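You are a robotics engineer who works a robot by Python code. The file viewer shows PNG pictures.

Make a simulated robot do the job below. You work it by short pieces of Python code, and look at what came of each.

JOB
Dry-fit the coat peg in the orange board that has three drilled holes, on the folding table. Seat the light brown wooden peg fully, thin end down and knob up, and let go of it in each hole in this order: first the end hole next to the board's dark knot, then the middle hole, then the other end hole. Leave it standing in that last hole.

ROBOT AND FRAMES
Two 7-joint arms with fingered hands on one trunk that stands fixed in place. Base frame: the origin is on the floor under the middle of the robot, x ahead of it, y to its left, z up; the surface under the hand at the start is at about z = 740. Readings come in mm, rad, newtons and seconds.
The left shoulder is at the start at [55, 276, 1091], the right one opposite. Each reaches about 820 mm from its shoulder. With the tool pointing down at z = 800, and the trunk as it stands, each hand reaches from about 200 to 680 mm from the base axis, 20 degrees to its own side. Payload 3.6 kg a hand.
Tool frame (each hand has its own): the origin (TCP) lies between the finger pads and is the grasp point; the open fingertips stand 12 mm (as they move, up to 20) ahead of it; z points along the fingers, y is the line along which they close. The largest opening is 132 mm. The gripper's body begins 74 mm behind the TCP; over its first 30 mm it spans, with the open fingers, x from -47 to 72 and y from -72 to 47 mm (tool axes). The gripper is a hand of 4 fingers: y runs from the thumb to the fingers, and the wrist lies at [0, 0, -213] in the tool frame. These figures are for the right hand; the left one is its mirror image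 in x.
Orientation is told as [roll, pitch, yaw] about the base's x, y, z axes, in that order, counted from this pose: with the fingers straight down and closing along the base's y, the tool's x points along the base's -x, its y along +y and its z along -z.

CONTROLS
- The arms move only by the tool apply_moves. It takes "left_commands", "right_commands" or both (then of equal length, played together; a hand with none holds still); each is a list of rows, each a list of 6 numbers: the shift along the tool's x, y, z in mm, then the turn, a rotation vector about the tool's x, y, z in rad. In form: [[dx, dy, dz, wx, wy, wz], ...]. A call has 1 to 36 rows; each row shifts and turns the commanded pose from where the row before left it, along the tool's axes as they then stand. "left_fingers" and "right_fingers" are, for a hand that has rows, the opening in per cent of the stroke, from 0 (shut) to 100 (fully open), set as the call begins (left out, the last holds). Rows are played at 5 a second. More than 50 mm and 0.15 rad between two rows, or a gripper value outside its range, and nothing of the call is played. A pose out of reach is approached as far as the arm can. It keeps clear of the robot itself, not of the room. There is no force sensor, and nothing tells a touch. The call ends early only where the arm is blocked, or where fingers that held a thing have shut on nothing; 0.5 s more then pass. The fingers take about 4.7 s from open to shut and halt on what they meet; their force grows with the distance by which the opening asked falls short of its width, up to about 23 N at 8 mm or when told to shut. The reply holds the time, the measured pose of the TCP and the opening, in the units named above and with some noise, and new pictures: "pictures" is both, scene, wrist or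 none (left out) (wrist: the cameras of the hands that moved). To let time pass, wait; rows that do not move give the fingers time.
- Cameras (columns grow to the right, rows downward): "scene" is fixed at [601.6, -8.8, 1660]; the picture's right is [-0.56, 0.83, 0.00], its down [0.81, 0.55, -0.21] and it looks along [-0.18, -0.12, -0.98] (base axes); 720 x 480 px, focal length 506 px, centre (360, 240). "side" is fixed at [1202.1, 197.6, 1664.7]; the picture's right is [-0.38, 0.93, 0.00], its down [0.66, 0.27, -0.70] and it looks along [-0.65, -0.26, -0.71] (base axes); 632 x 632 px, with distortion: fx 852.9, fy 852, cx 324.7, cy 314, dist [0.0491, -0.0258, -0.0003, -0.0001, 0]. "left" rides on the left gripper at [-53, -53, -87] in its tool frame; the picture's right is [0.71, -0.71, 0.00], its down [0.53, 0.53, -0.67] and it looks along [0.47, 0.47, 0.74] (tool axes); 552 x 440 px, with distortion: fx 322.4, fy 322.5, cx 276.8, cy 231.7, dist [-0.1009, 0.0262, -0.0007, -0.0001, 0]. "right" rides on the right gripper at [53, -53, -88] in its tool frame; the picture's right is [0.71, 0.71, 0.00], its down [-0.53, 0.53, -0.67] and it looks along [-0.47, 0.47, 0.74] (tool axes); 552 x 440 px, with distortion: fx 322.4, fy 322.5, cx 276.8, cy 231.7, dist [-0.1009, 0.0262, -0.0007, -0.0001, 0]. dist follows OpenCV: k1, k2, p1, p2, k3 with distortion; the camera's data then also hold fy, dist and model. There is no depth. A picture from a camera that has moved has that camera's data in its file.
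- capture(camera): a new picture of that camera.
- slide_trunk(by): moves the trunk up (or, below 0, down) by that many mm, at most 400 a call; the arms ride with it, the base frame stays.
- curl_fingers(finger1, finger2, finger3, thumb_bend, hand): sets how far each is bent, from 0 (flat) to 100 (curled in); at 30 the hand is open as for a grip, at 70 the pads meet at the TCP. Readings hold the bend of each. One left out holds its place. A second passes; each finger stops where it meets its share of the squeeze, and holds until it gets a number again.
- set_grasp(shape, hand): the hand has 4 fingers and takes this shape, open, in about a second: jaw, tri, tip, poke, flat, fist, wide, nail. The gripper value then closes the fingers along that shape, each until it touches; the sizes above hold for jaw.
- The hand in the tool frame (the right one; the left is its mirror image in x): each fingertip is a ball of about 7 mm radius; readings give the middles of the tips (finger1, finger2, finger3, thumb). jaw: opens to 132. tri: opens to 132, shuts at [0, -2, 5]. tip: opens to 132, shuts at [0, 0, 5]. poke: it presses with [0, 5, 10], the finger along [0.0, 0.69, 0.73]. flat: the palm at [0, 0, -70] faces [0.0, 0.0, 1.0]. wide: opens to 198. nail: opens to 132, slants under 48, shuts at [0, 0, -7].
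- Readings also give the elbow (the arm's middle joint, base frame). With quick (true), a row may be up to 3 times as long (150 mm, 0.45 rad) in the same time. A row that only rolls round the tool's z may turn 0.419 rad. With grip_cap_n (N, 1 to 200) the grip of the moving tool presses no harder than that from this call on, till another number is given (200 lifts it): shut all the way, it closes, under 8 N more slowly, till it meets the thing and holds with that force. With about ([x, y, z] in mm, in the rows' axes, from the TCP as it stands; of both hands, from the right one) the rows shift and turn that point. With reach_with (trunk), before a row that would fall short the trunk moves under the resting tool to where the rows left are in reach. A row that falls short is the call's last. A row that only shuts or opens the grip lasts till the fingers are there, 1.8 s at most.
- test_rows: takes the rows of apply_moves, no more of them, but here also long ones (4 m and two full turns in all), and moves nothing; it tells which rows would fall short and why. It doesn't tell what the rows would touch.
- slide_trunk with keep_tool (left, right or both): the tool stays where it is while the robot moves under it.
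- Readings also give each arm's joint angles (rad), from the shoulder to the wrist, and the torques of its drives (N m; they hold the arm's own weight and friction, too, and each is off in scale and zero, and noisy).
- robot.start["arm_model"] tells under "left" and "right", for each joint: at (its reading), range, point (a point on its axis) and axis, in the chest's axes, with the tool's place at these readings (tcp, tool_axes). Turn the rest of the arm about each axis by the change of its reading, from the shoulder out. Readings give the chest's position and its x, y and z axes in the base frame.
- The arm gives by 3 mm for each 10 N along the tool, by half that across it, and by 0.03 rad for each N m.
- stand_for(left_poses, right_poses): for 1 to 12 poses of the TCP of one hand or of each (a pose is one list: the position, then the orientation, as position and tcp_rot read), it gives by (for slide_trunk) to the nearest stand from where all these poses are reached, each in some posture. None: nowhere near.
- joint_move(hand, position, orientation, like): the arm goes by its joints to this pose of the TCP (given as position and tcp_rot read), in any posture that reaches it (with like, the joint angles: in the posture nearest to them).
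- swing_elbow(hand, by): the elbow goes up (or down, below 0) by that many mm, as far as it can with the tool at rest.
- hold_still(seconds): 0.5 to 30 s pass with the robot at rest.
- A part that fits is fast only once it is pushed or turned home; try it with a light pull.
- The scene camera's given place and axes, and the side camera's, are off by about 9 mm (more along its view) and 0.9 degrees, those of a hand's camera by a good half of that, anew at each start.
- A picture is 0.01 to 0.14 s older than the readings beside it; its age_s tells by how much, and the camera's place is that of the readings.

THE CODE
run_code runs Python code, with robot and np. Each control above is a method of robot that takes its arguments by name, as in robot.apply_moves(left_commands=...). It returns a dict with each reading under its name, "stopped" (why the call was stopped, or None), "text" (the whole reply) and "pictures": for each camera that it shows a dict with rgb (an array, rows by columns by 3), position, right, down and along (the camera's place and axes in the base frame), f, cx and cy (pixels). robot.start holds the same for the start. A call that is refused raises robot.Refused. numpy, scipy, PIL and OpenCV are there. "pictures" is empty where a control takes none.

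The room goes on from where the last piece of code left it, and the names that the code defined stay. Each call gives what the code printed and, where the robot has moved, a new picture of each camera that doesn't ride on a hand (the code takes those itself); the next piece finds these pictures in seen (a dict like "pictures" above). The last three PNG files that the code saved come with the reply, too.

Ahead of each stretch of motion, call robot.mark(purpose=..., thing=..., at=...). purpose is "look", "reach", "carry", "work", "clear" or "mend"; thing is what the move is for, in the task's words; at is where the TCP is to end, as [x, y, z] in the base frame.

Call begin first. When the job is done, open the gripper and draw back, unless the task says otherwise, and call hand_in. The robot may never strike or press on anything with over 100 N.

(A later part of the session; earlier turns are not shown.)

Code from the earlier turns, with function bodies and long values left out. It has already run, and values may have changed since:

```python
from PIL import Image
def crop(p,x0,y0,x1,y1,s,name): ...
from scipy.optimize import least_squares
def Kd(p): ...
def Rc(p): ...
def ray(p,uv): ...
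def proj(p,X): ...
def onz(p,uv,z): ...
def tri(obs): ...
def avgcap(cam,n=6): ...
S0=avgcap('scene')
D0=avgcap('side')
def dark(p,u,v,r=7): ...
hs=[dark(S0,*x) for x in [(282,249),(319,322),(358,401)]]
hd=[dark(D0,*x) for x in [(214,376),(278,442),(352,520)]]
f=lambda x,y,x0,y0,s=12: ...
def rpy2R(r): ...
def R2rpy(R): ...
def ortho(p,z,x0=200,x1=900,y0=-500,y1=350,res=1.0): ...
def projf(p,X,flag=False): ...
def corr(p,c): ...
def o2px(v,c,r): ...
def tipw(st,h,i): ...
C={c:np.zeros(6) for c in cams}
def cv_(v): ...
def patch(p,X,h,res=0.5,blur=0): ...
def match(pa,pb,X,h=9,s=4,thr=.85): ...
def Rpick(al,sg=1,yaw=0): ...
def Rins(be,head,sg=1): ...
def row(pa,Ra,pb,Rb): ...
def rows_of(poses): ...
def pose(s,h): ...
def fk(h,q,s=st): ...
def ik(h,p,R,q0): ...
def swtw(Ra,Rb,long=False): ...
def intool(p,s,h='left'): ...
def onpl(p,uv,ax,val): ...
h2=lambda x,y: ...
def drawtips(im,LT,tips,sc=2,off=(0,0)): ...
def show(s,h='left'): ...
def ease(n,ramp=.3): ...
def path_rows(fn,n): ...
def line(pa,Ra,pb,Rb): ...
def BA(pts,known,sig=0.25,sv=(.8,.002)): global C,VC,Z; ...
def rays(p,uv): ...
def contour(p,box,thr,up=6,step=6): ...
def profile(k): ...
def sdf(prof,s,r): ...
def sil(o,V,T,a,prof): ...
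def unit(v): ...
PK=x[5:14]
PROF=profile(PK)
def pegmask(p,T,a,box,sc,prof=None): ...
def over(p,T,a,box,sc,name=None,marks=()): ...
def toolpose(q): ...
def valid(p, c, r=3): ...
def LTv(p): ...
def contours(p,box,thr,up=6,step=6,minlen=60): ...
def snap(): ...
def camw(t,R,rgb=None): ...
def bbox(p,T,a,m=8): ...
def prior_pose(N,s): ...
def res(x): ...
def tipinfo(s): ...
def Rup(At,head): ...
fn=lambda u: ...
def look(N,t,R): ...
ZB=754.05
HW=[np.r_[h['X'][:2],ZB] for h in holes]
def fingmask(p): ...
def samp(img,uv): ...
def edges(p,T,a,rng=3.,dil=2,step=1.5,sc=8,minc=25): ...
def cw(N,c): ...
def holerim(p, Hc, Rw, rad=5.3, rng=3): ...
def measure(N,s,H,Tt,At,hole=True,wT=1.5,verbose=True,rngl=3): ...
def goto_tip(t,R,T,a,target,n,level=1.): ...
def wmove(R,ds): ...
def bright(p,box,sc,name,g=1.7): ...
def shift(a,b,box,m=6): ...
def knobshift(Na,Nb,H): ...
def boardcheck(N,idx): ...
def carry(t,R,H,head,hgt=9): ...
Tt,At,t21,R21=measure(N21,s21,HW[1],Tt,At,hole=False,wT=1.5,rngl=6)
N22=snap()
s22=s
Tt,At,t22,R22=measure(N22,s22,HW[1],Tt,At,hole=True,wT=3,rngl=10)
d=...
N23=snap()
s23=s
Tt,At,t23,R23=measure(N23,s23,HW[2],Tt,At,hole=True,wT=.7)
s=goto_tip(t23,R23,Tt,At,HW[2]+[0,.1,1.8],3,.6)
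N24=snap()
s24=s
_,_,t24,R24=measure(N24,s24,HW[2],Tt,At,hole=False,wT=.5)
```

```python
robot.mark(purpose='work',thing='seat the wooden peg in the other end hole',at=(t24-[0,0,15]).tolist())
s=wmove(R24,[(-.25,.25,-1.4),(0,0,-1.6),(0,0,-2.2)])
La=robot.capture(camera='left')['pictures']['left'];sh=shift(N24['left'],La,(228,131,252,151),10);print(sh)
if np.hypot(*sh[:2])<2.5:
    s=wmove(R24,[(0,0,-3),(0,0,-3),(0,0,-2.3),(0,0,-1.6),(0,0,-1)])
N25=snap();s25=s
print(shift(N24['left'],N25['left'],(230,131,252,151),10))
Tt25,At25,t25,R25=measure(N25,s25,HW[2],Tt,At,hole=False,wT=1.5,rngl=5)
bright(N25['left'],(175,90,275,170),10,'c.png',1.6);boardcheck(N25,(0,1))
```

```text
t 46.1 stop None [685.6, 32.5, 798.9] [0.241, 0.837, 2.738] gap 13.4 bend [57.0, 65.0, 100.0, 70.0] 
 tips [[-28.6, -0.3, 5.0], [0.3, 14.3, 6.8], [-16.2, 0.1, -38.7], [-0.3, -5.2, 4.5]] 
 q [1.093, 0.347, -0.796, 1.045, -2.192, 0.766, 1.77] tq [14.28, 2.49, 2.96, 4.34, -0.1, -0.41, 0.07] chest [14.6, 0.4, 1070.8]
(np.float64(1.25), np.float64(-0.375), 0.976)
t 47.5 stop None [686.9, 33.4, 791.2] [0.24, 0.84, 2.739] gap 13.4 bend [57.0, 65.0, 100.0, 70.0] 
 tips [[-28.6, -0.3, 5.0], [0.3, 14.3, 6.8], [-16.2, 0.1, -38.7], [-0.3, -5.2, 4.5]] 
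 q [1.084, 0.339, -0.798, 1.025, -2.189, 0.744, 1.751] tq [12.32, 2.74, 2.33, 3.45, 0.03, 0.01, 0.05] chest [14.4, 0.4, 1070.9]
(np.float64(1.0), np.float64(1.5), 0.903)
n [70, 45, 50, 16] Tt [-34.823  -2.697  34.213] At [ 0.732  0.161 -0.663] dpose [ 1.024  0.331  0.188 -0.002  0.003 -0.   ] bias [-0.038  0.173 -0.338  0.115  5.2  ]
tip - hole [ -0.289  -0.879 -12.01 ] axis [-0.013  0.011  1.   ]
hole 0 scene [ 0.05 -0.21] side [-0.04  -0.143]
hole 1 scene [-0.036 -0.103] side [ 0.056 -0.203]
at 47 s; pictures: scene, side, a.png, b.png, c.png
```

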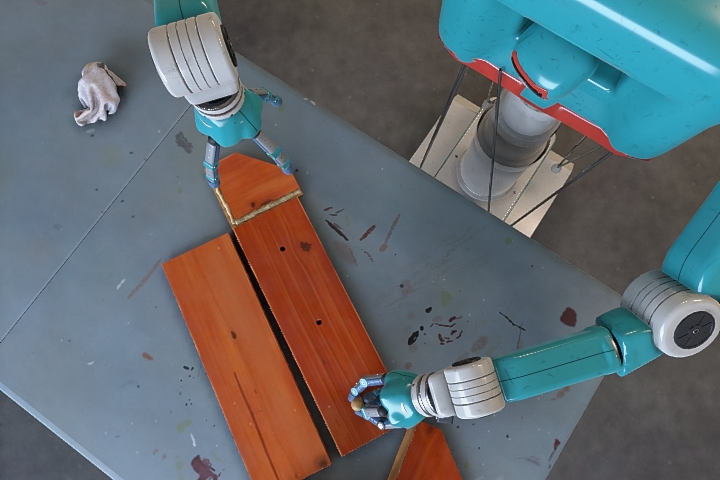

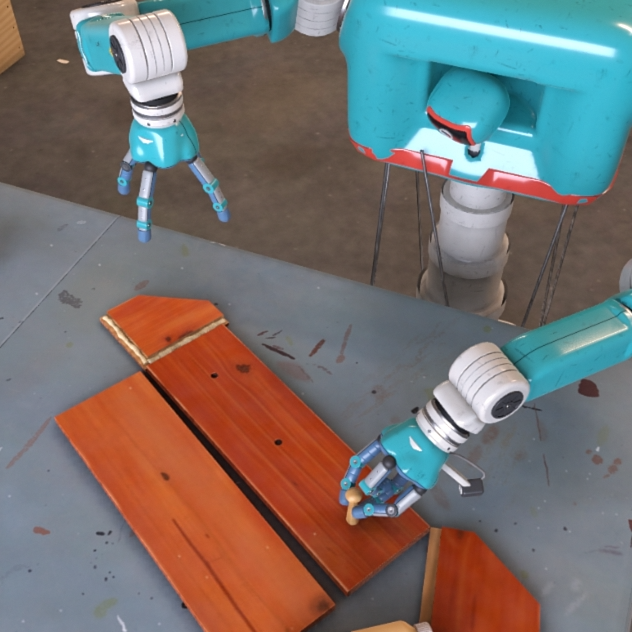

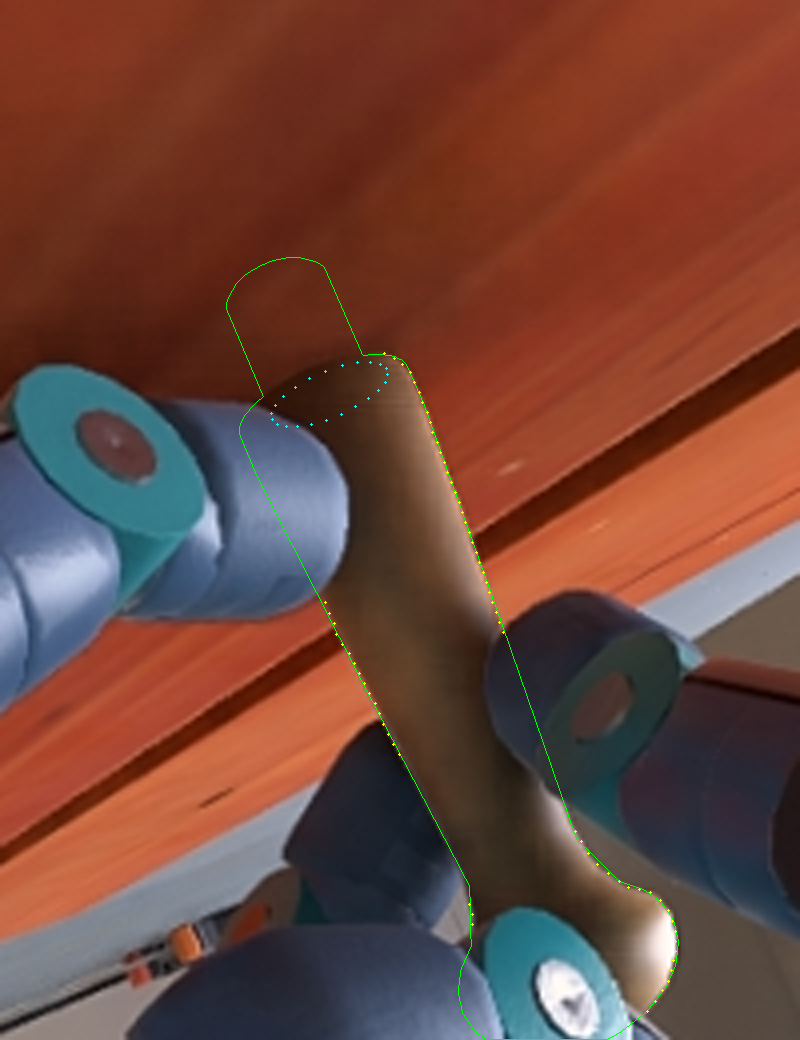

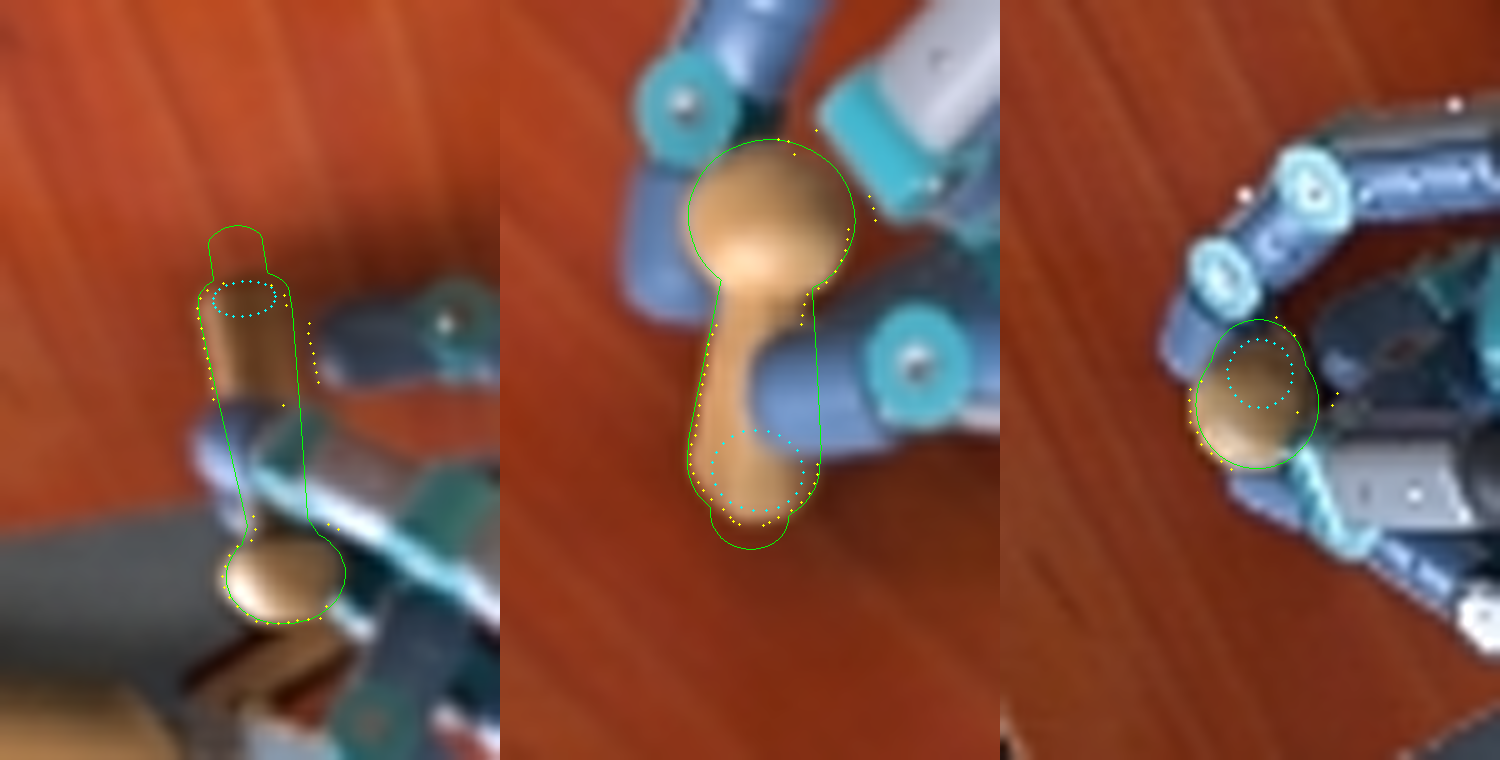

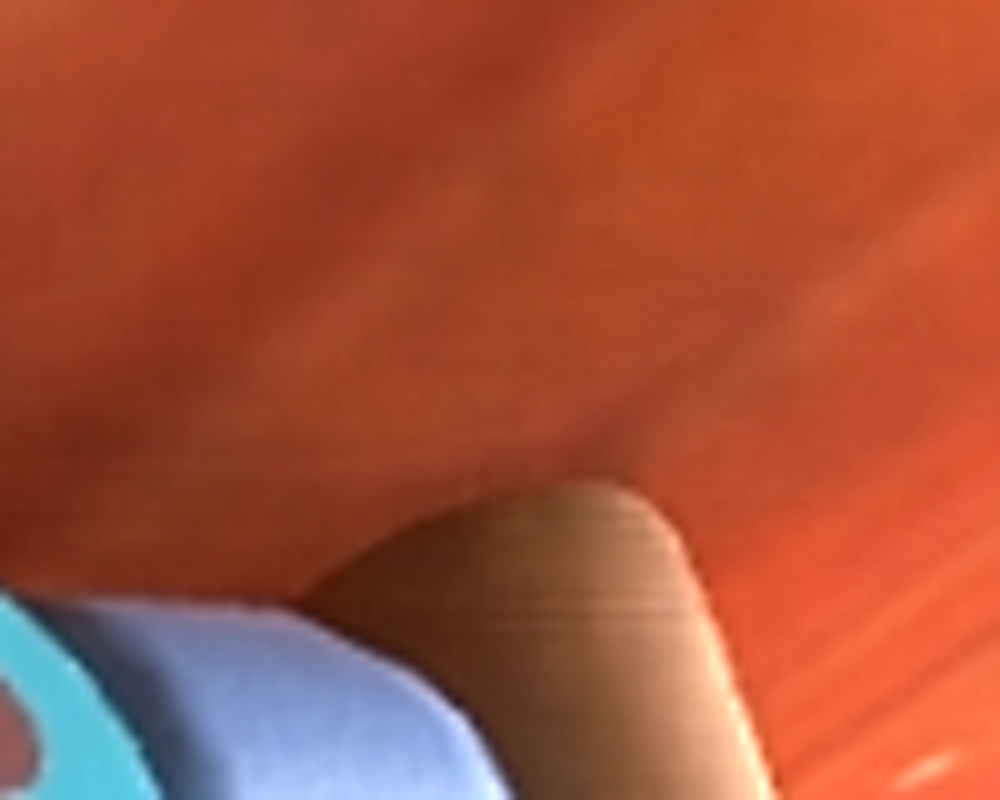

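```python
pend=t25-R25[:,2]*150+np.array([0,0,45])
robot.mark(purpose='clear',thing='wooden peg, standing in the last hole',at=pend.tolist())
s=robot.curl_fingers(finger2=54,thumb_bend=57,hand='left');show(s)
N26=snap();s26=s
Tt,At,t26,R26=measure(N26,s26,HW[2],Tt25,At25,hole=False,wT=1.5,rngl=6);tipinfo(s);boardcheck(N26,(0,1))
print(pend,robot.test_rows(left_commands=[row(t26,R26,pend,R26)])['text'])
```

```text
t 48.6 stop None [685.5, 33.6, 788.5] [0.239, 0.837, 2.739] gap 26.1 bend [57.0, 55.0, 100.0, 56.0] 
 tips [[-28.6, -0.3, 5.0], [0.5, 31.6, 5.2], [-16.2, 0.1, -38.7], [0.2, -30.0, 5.1]] 
 q [1.084, 0.339, -0.798, 1.023, -2.189, 0.744, 1.751] tq [14.36, 2.6, 3.14, 3.66, 0.03, -0.43, -0.05] chest [14.6, 0.4, 1070.8]
n [103, 37, 82, 31] Tt [-33.31   -2.72   33.512] At [ 0.741  0.154 -0.653] dpose [-0.658  0.226 -2.855 -0.004  0.008 -0.   ] bias [-0.042 -0.054 -0.199  0.113  5.2  ]
tip - hole [ -2.453  -0.9   -15.299] axis [0.008 0.009 1.   ]
[-28.6, -0.3, 5.0] s 22.5 off [-11.96   -1.054 -13.818] 18.3
[0.5, 31.6, 5.2] s 48.9 off [-2.402 26.773  3.606] 27.1
[-16.2, 0.1, -38.7] s 60.3 off [-27.577  -6.494 -32.823] 43.4
[0.2, -30.0, 5.1] s 39.2 off [  4.468 -33.333  -2.813] 33.7
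hole 0 scene [ 0.049 -0.21 ] side [-0.036 -0.143]
hole 1 scene [-0.035 -0.098] side [ 0.06 -0.2 ]
[601.671 108.803 932.979] every row is in reach
left fingertips at the last pose, as now bent (base frame): [[589.0, 113.0, 911.0], [589.0, 81.0, 937.0], [571.0, 133.0, 948.0], [622.0, 131.0, 927.0]]
at 49 s; pictures: scene, side, a.png, b.png
```

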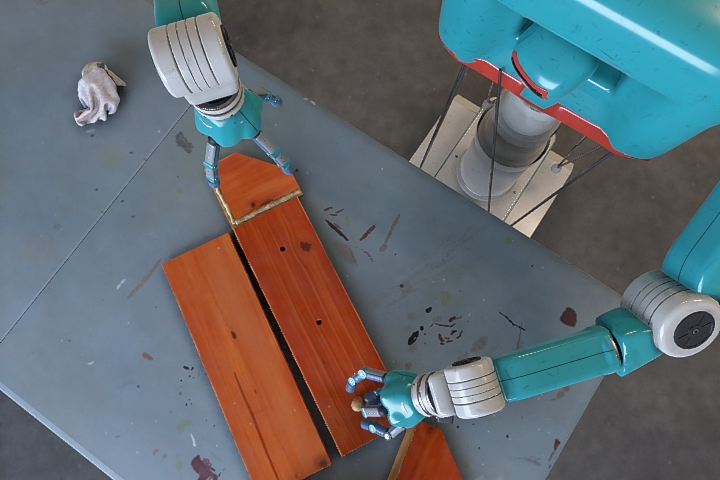

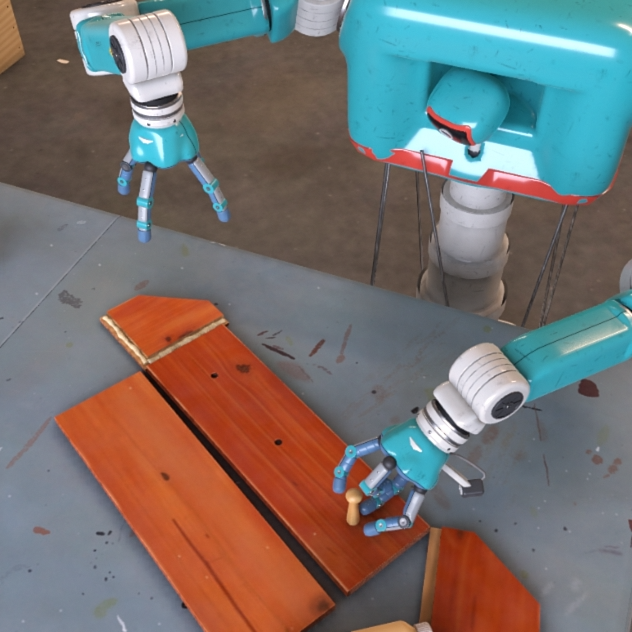

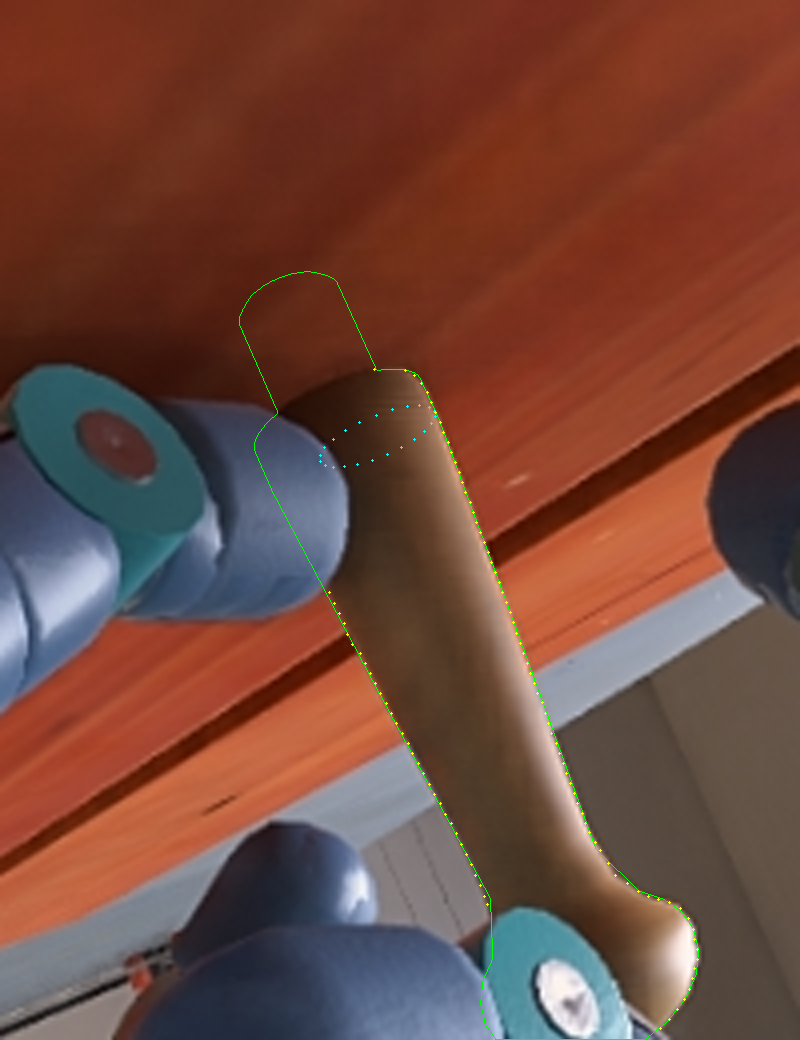

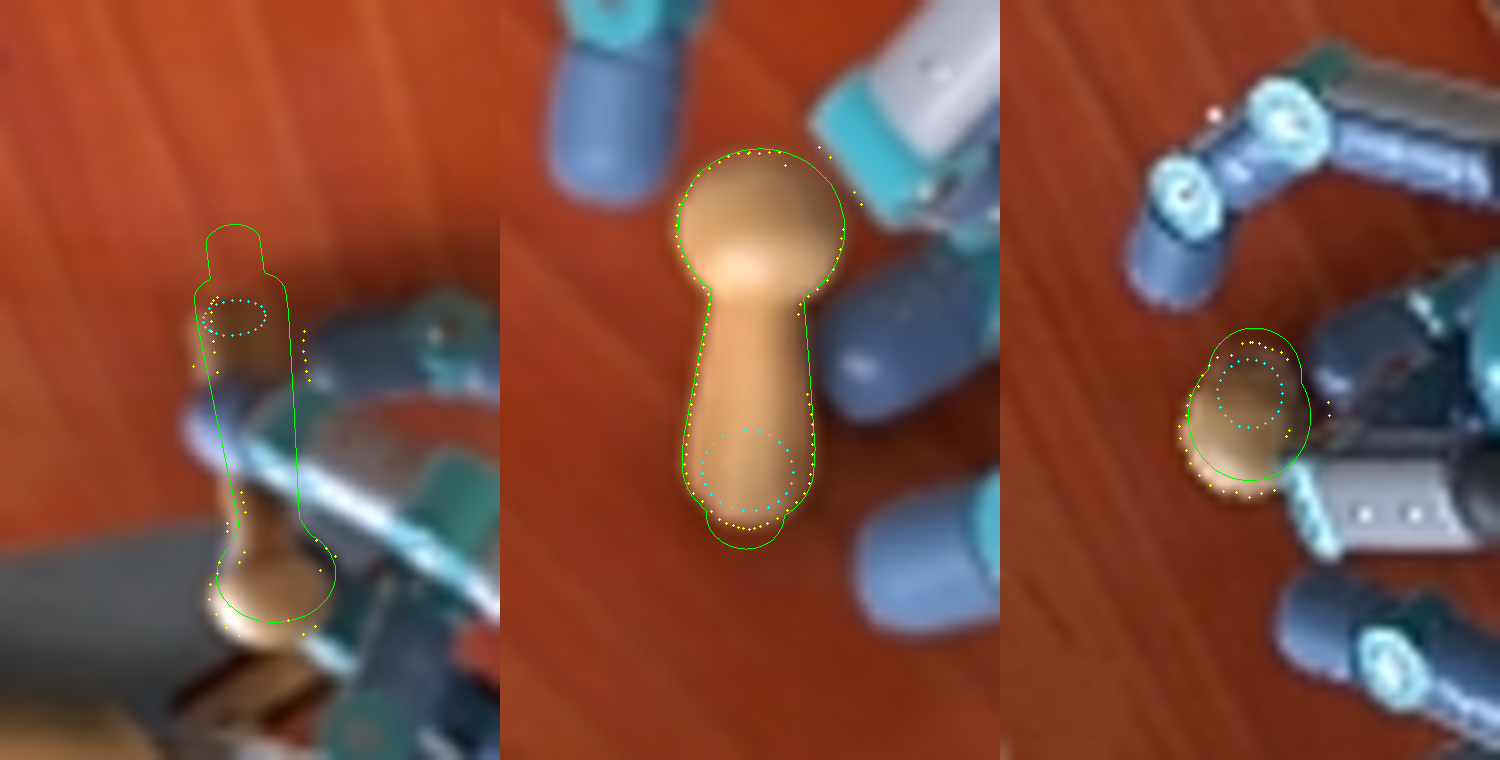

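```python
t26,R26=prior_pose(N26,s26)
back=-R26[:,2];hb=unit([back[0],back[1],0])
s=wmove(R26,[hb*4+[0,0,2],hb*8+[0,0,5],back*16,back*20,back*22])
rows=[[*map(float,R26.T@((back*78+np.array([0,0,45]))*k)),0,0,0] for k in (.2,.2,.2,.18,.14,.08)]
s=robot.apply_moves(left_commands=rows,left_fingers=100);show(s)
N27=snap();s27=s
qs=[cw(N27,c) for c in('right','side','scene')]
x=np.r_[HW[2]-[0,0,12.3],0,0,0,0,0]
for it in range(3):
    E=[edges(q,x[:3],unit([x[3],x[4],1]),2.5,0,1) for q in qs];V=[]
    for q,e in zip(qs,E):
        v=rays(q,e);V.append(v)
    PB=np.vstack([[(PK[1],0)],PROF[4:]])
    sol=least_squares(lambda x:np.concatenate([(sil(q['position'],v,x[:3],unit([x[3],x[4],1]),PB)-b)/.5 for q,v,b in zip(qs,V,x[5:])]+[x[5:]/.2]),x,loss='soft_l1',x_scale=[1,1,1,.02,.02,.3,.3,.3]);x=sol.x
print('tip - hole',x[:3]-HW[2],'tilt',x[3:5])
ims=[]
for q in qs:
    u=projf(q,HW[2]+[0,0,25])[0].round().astype(int);ims.append(over(q,x[:3],unit([x[3],x[4],1]),(u[0]-25,u[1]-38,u[0]+25,u[1]+38),10))
Image.fromarray(np.hstack(ims)).save('b.png');boardcheck(N27,(0,1))
Image.fromarray(np.hstack([N27['left']['rgb'],N27['right']['rgb']])).save('a.png')
```

```text
t 50.2 stop None [644.1, 69.5, 831.2] [0.241, 0.838, 2.739] gap 26.2 bend [57.0, 54.0, 100.0, 56.0] 
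 tips [[-28.6, -0.3, 5.0], [0.1, 33.5, 5.9], [-16.2, 0.1, -38.7], [0.2, -30.0, 5.1]] 
 q [1.007, 0.536, -0.78, 1.415, -2.241, 0.894, 1.941] tq [14.1, 2.94, 3.32, 2.95, -0.04, -0.5, -0.01] chest [14.6, 0.4, 1070.8]
t 51.8 stop None [599.4, 108.4, 928.3] [0.241, 0.838, 2.738] gap 130.2 bend [30.0, 30.0, 30.0, 31.0] 
 tips [[-73.4, -0.1, 5.6], [-0.7, 72.9, 5.0], [72.3, 0.4, 5.4], [-1.0, -71.7, 5.1]] 
 q [1.026, 0.728, -0.66, 1.747, -2.147, 1.121, 2.061] tq [13.21, 3.76, 4.2, 1.38, -0.04, -0.39, -0.05] chest [14.4, 0.4, 1070.8]
tip - hole [ -2.034  -4.205 -12.4  ] tilt [0.067 0.112]
hole 0 scene [ 0.048 -0.207] side [-0.049 -0.139]
hole 1 scene [-0.036 -0.1  ] side [ 0.057 -0.19 ]
at 52 s; pictures: scene, side, b.png, a.png
```

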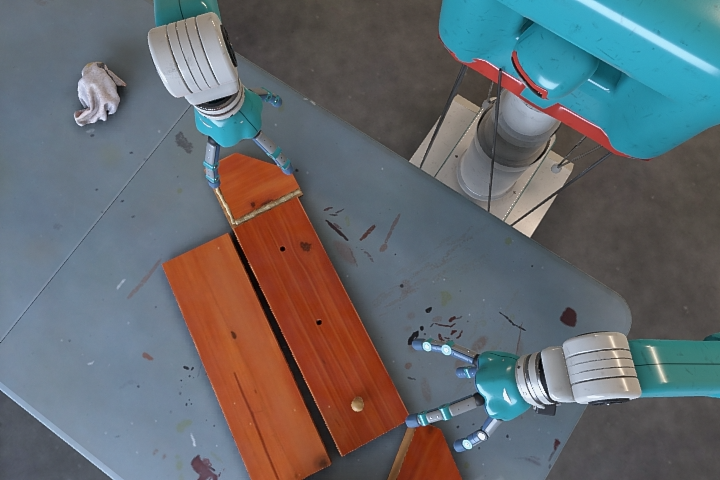

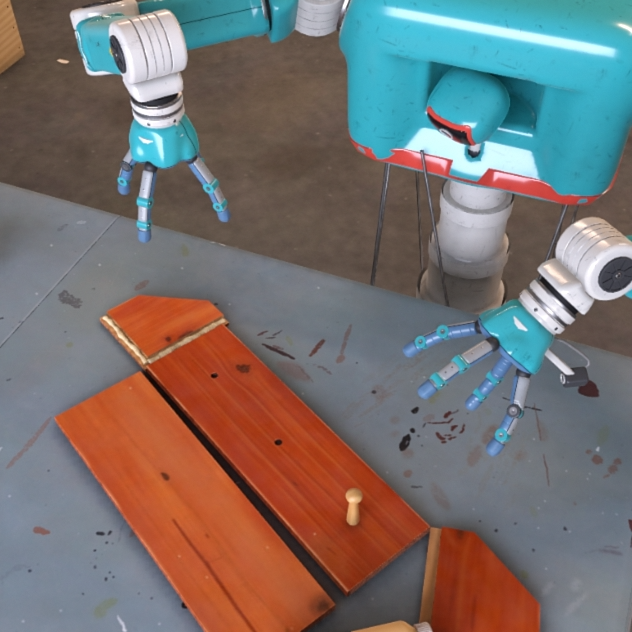

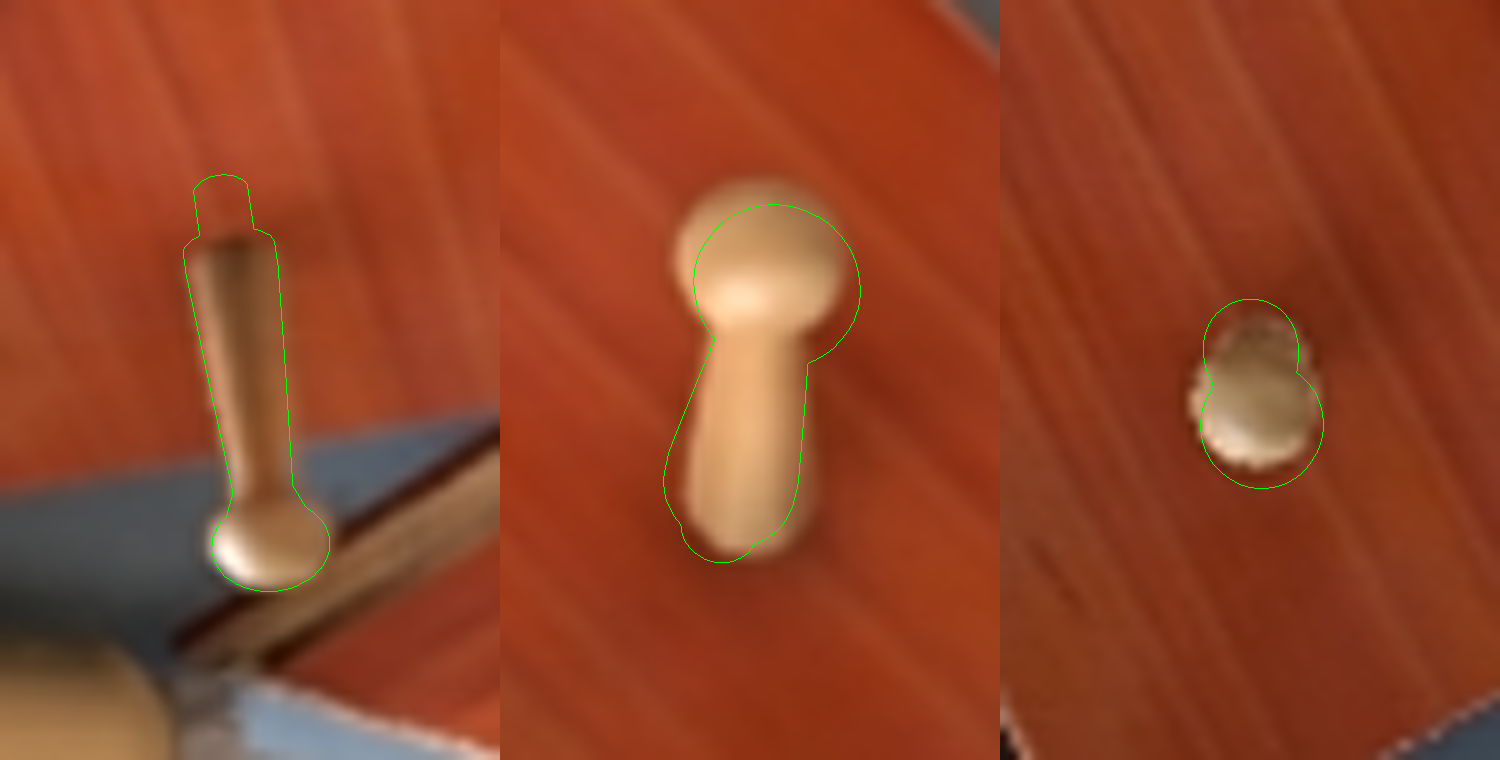

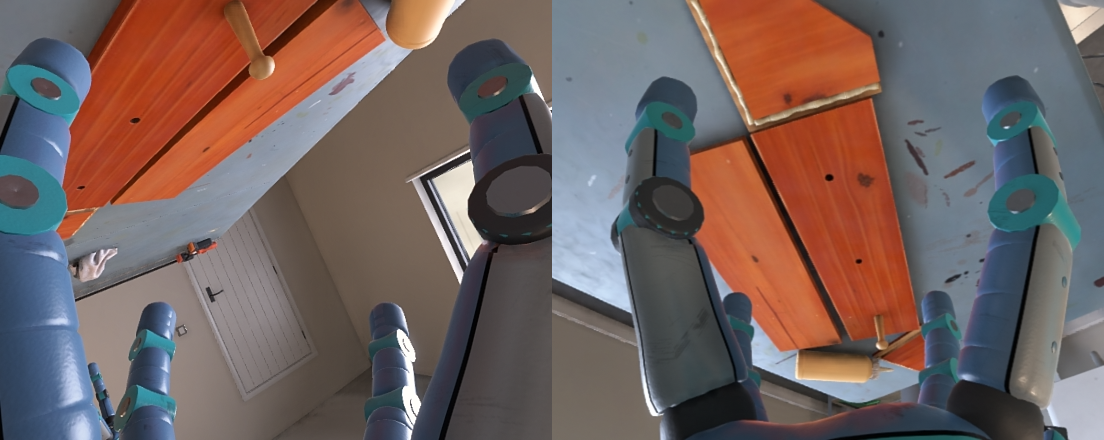

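```python
Ti=HW[2]-[0,0,PK[1]];up=np.array([0,0,1.]);ims=[];ob=[]
for q in qs:
    u=projf(q,HW[2]+[0,0,25])[0].round().astype(int);ims.append(over(q,Ti,up,(u[0]-25,u[1]-38,u[0]+25,u[1]+38),10));ob.append(u-[25,38])
Image.fromarray(np.hstack(ims)).save('b.png')
kc=[(268,541),(758-500,260),(1255-1000,401)]
X,e=tri([(q,o+np.array(k)/10-.5) for q,o,k in zip(qs,ob,kc)]);print('knob centre - hole',X-HW[2],e,'expected height',PK[7]-PK[1])
Image.fromarray(np.hstack([np.abs(N27['scene']['rgb'].astype(int)-S0['rgb']).clip(0,85).astype(np.uint8)*3,(np.abs(N27['side']['rgb'].astype(int)-D0['rgb']).clip(0,85).astype(np.uint8)*3)[152:]])).save('c.png')
```

```text
knob centre - hole [ 0.311  0.045 53.906] [0.29, 0.18, 0.42] expected height 53.61640863076354
at 52 s; pictures: b.png, c.png
```

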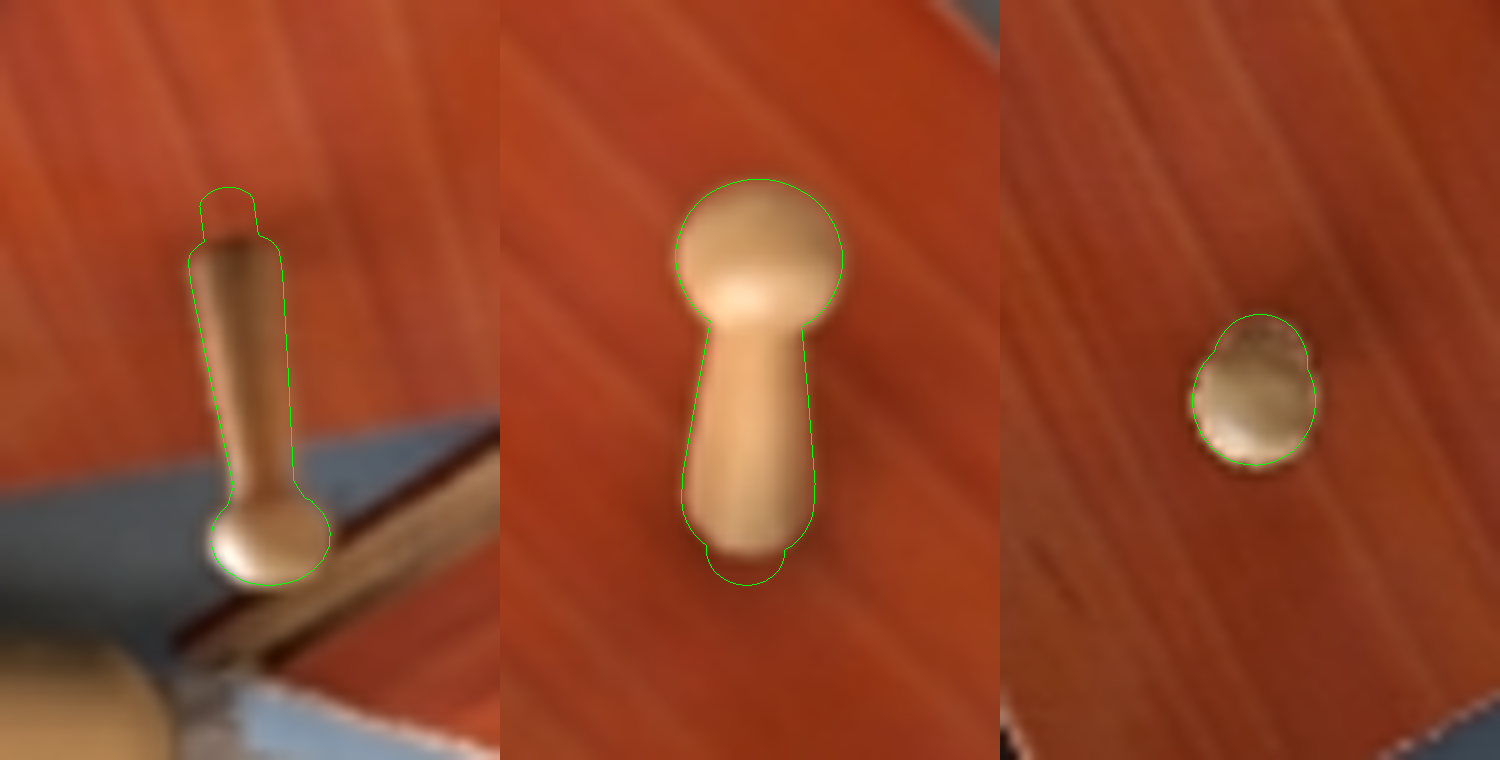

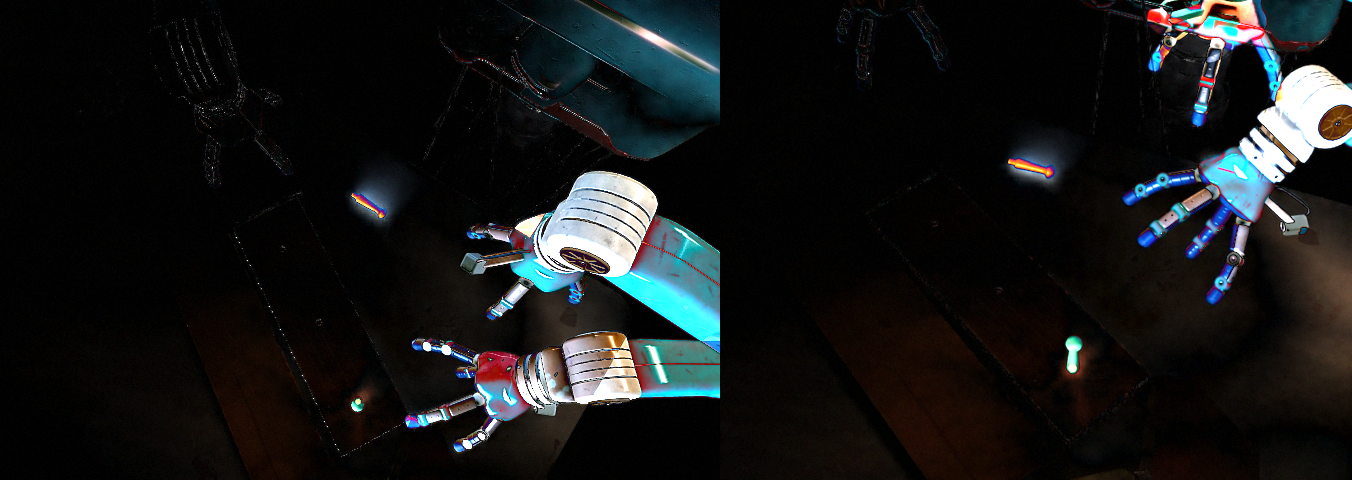

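Request:
hand_in()

```text
Handed in.
```

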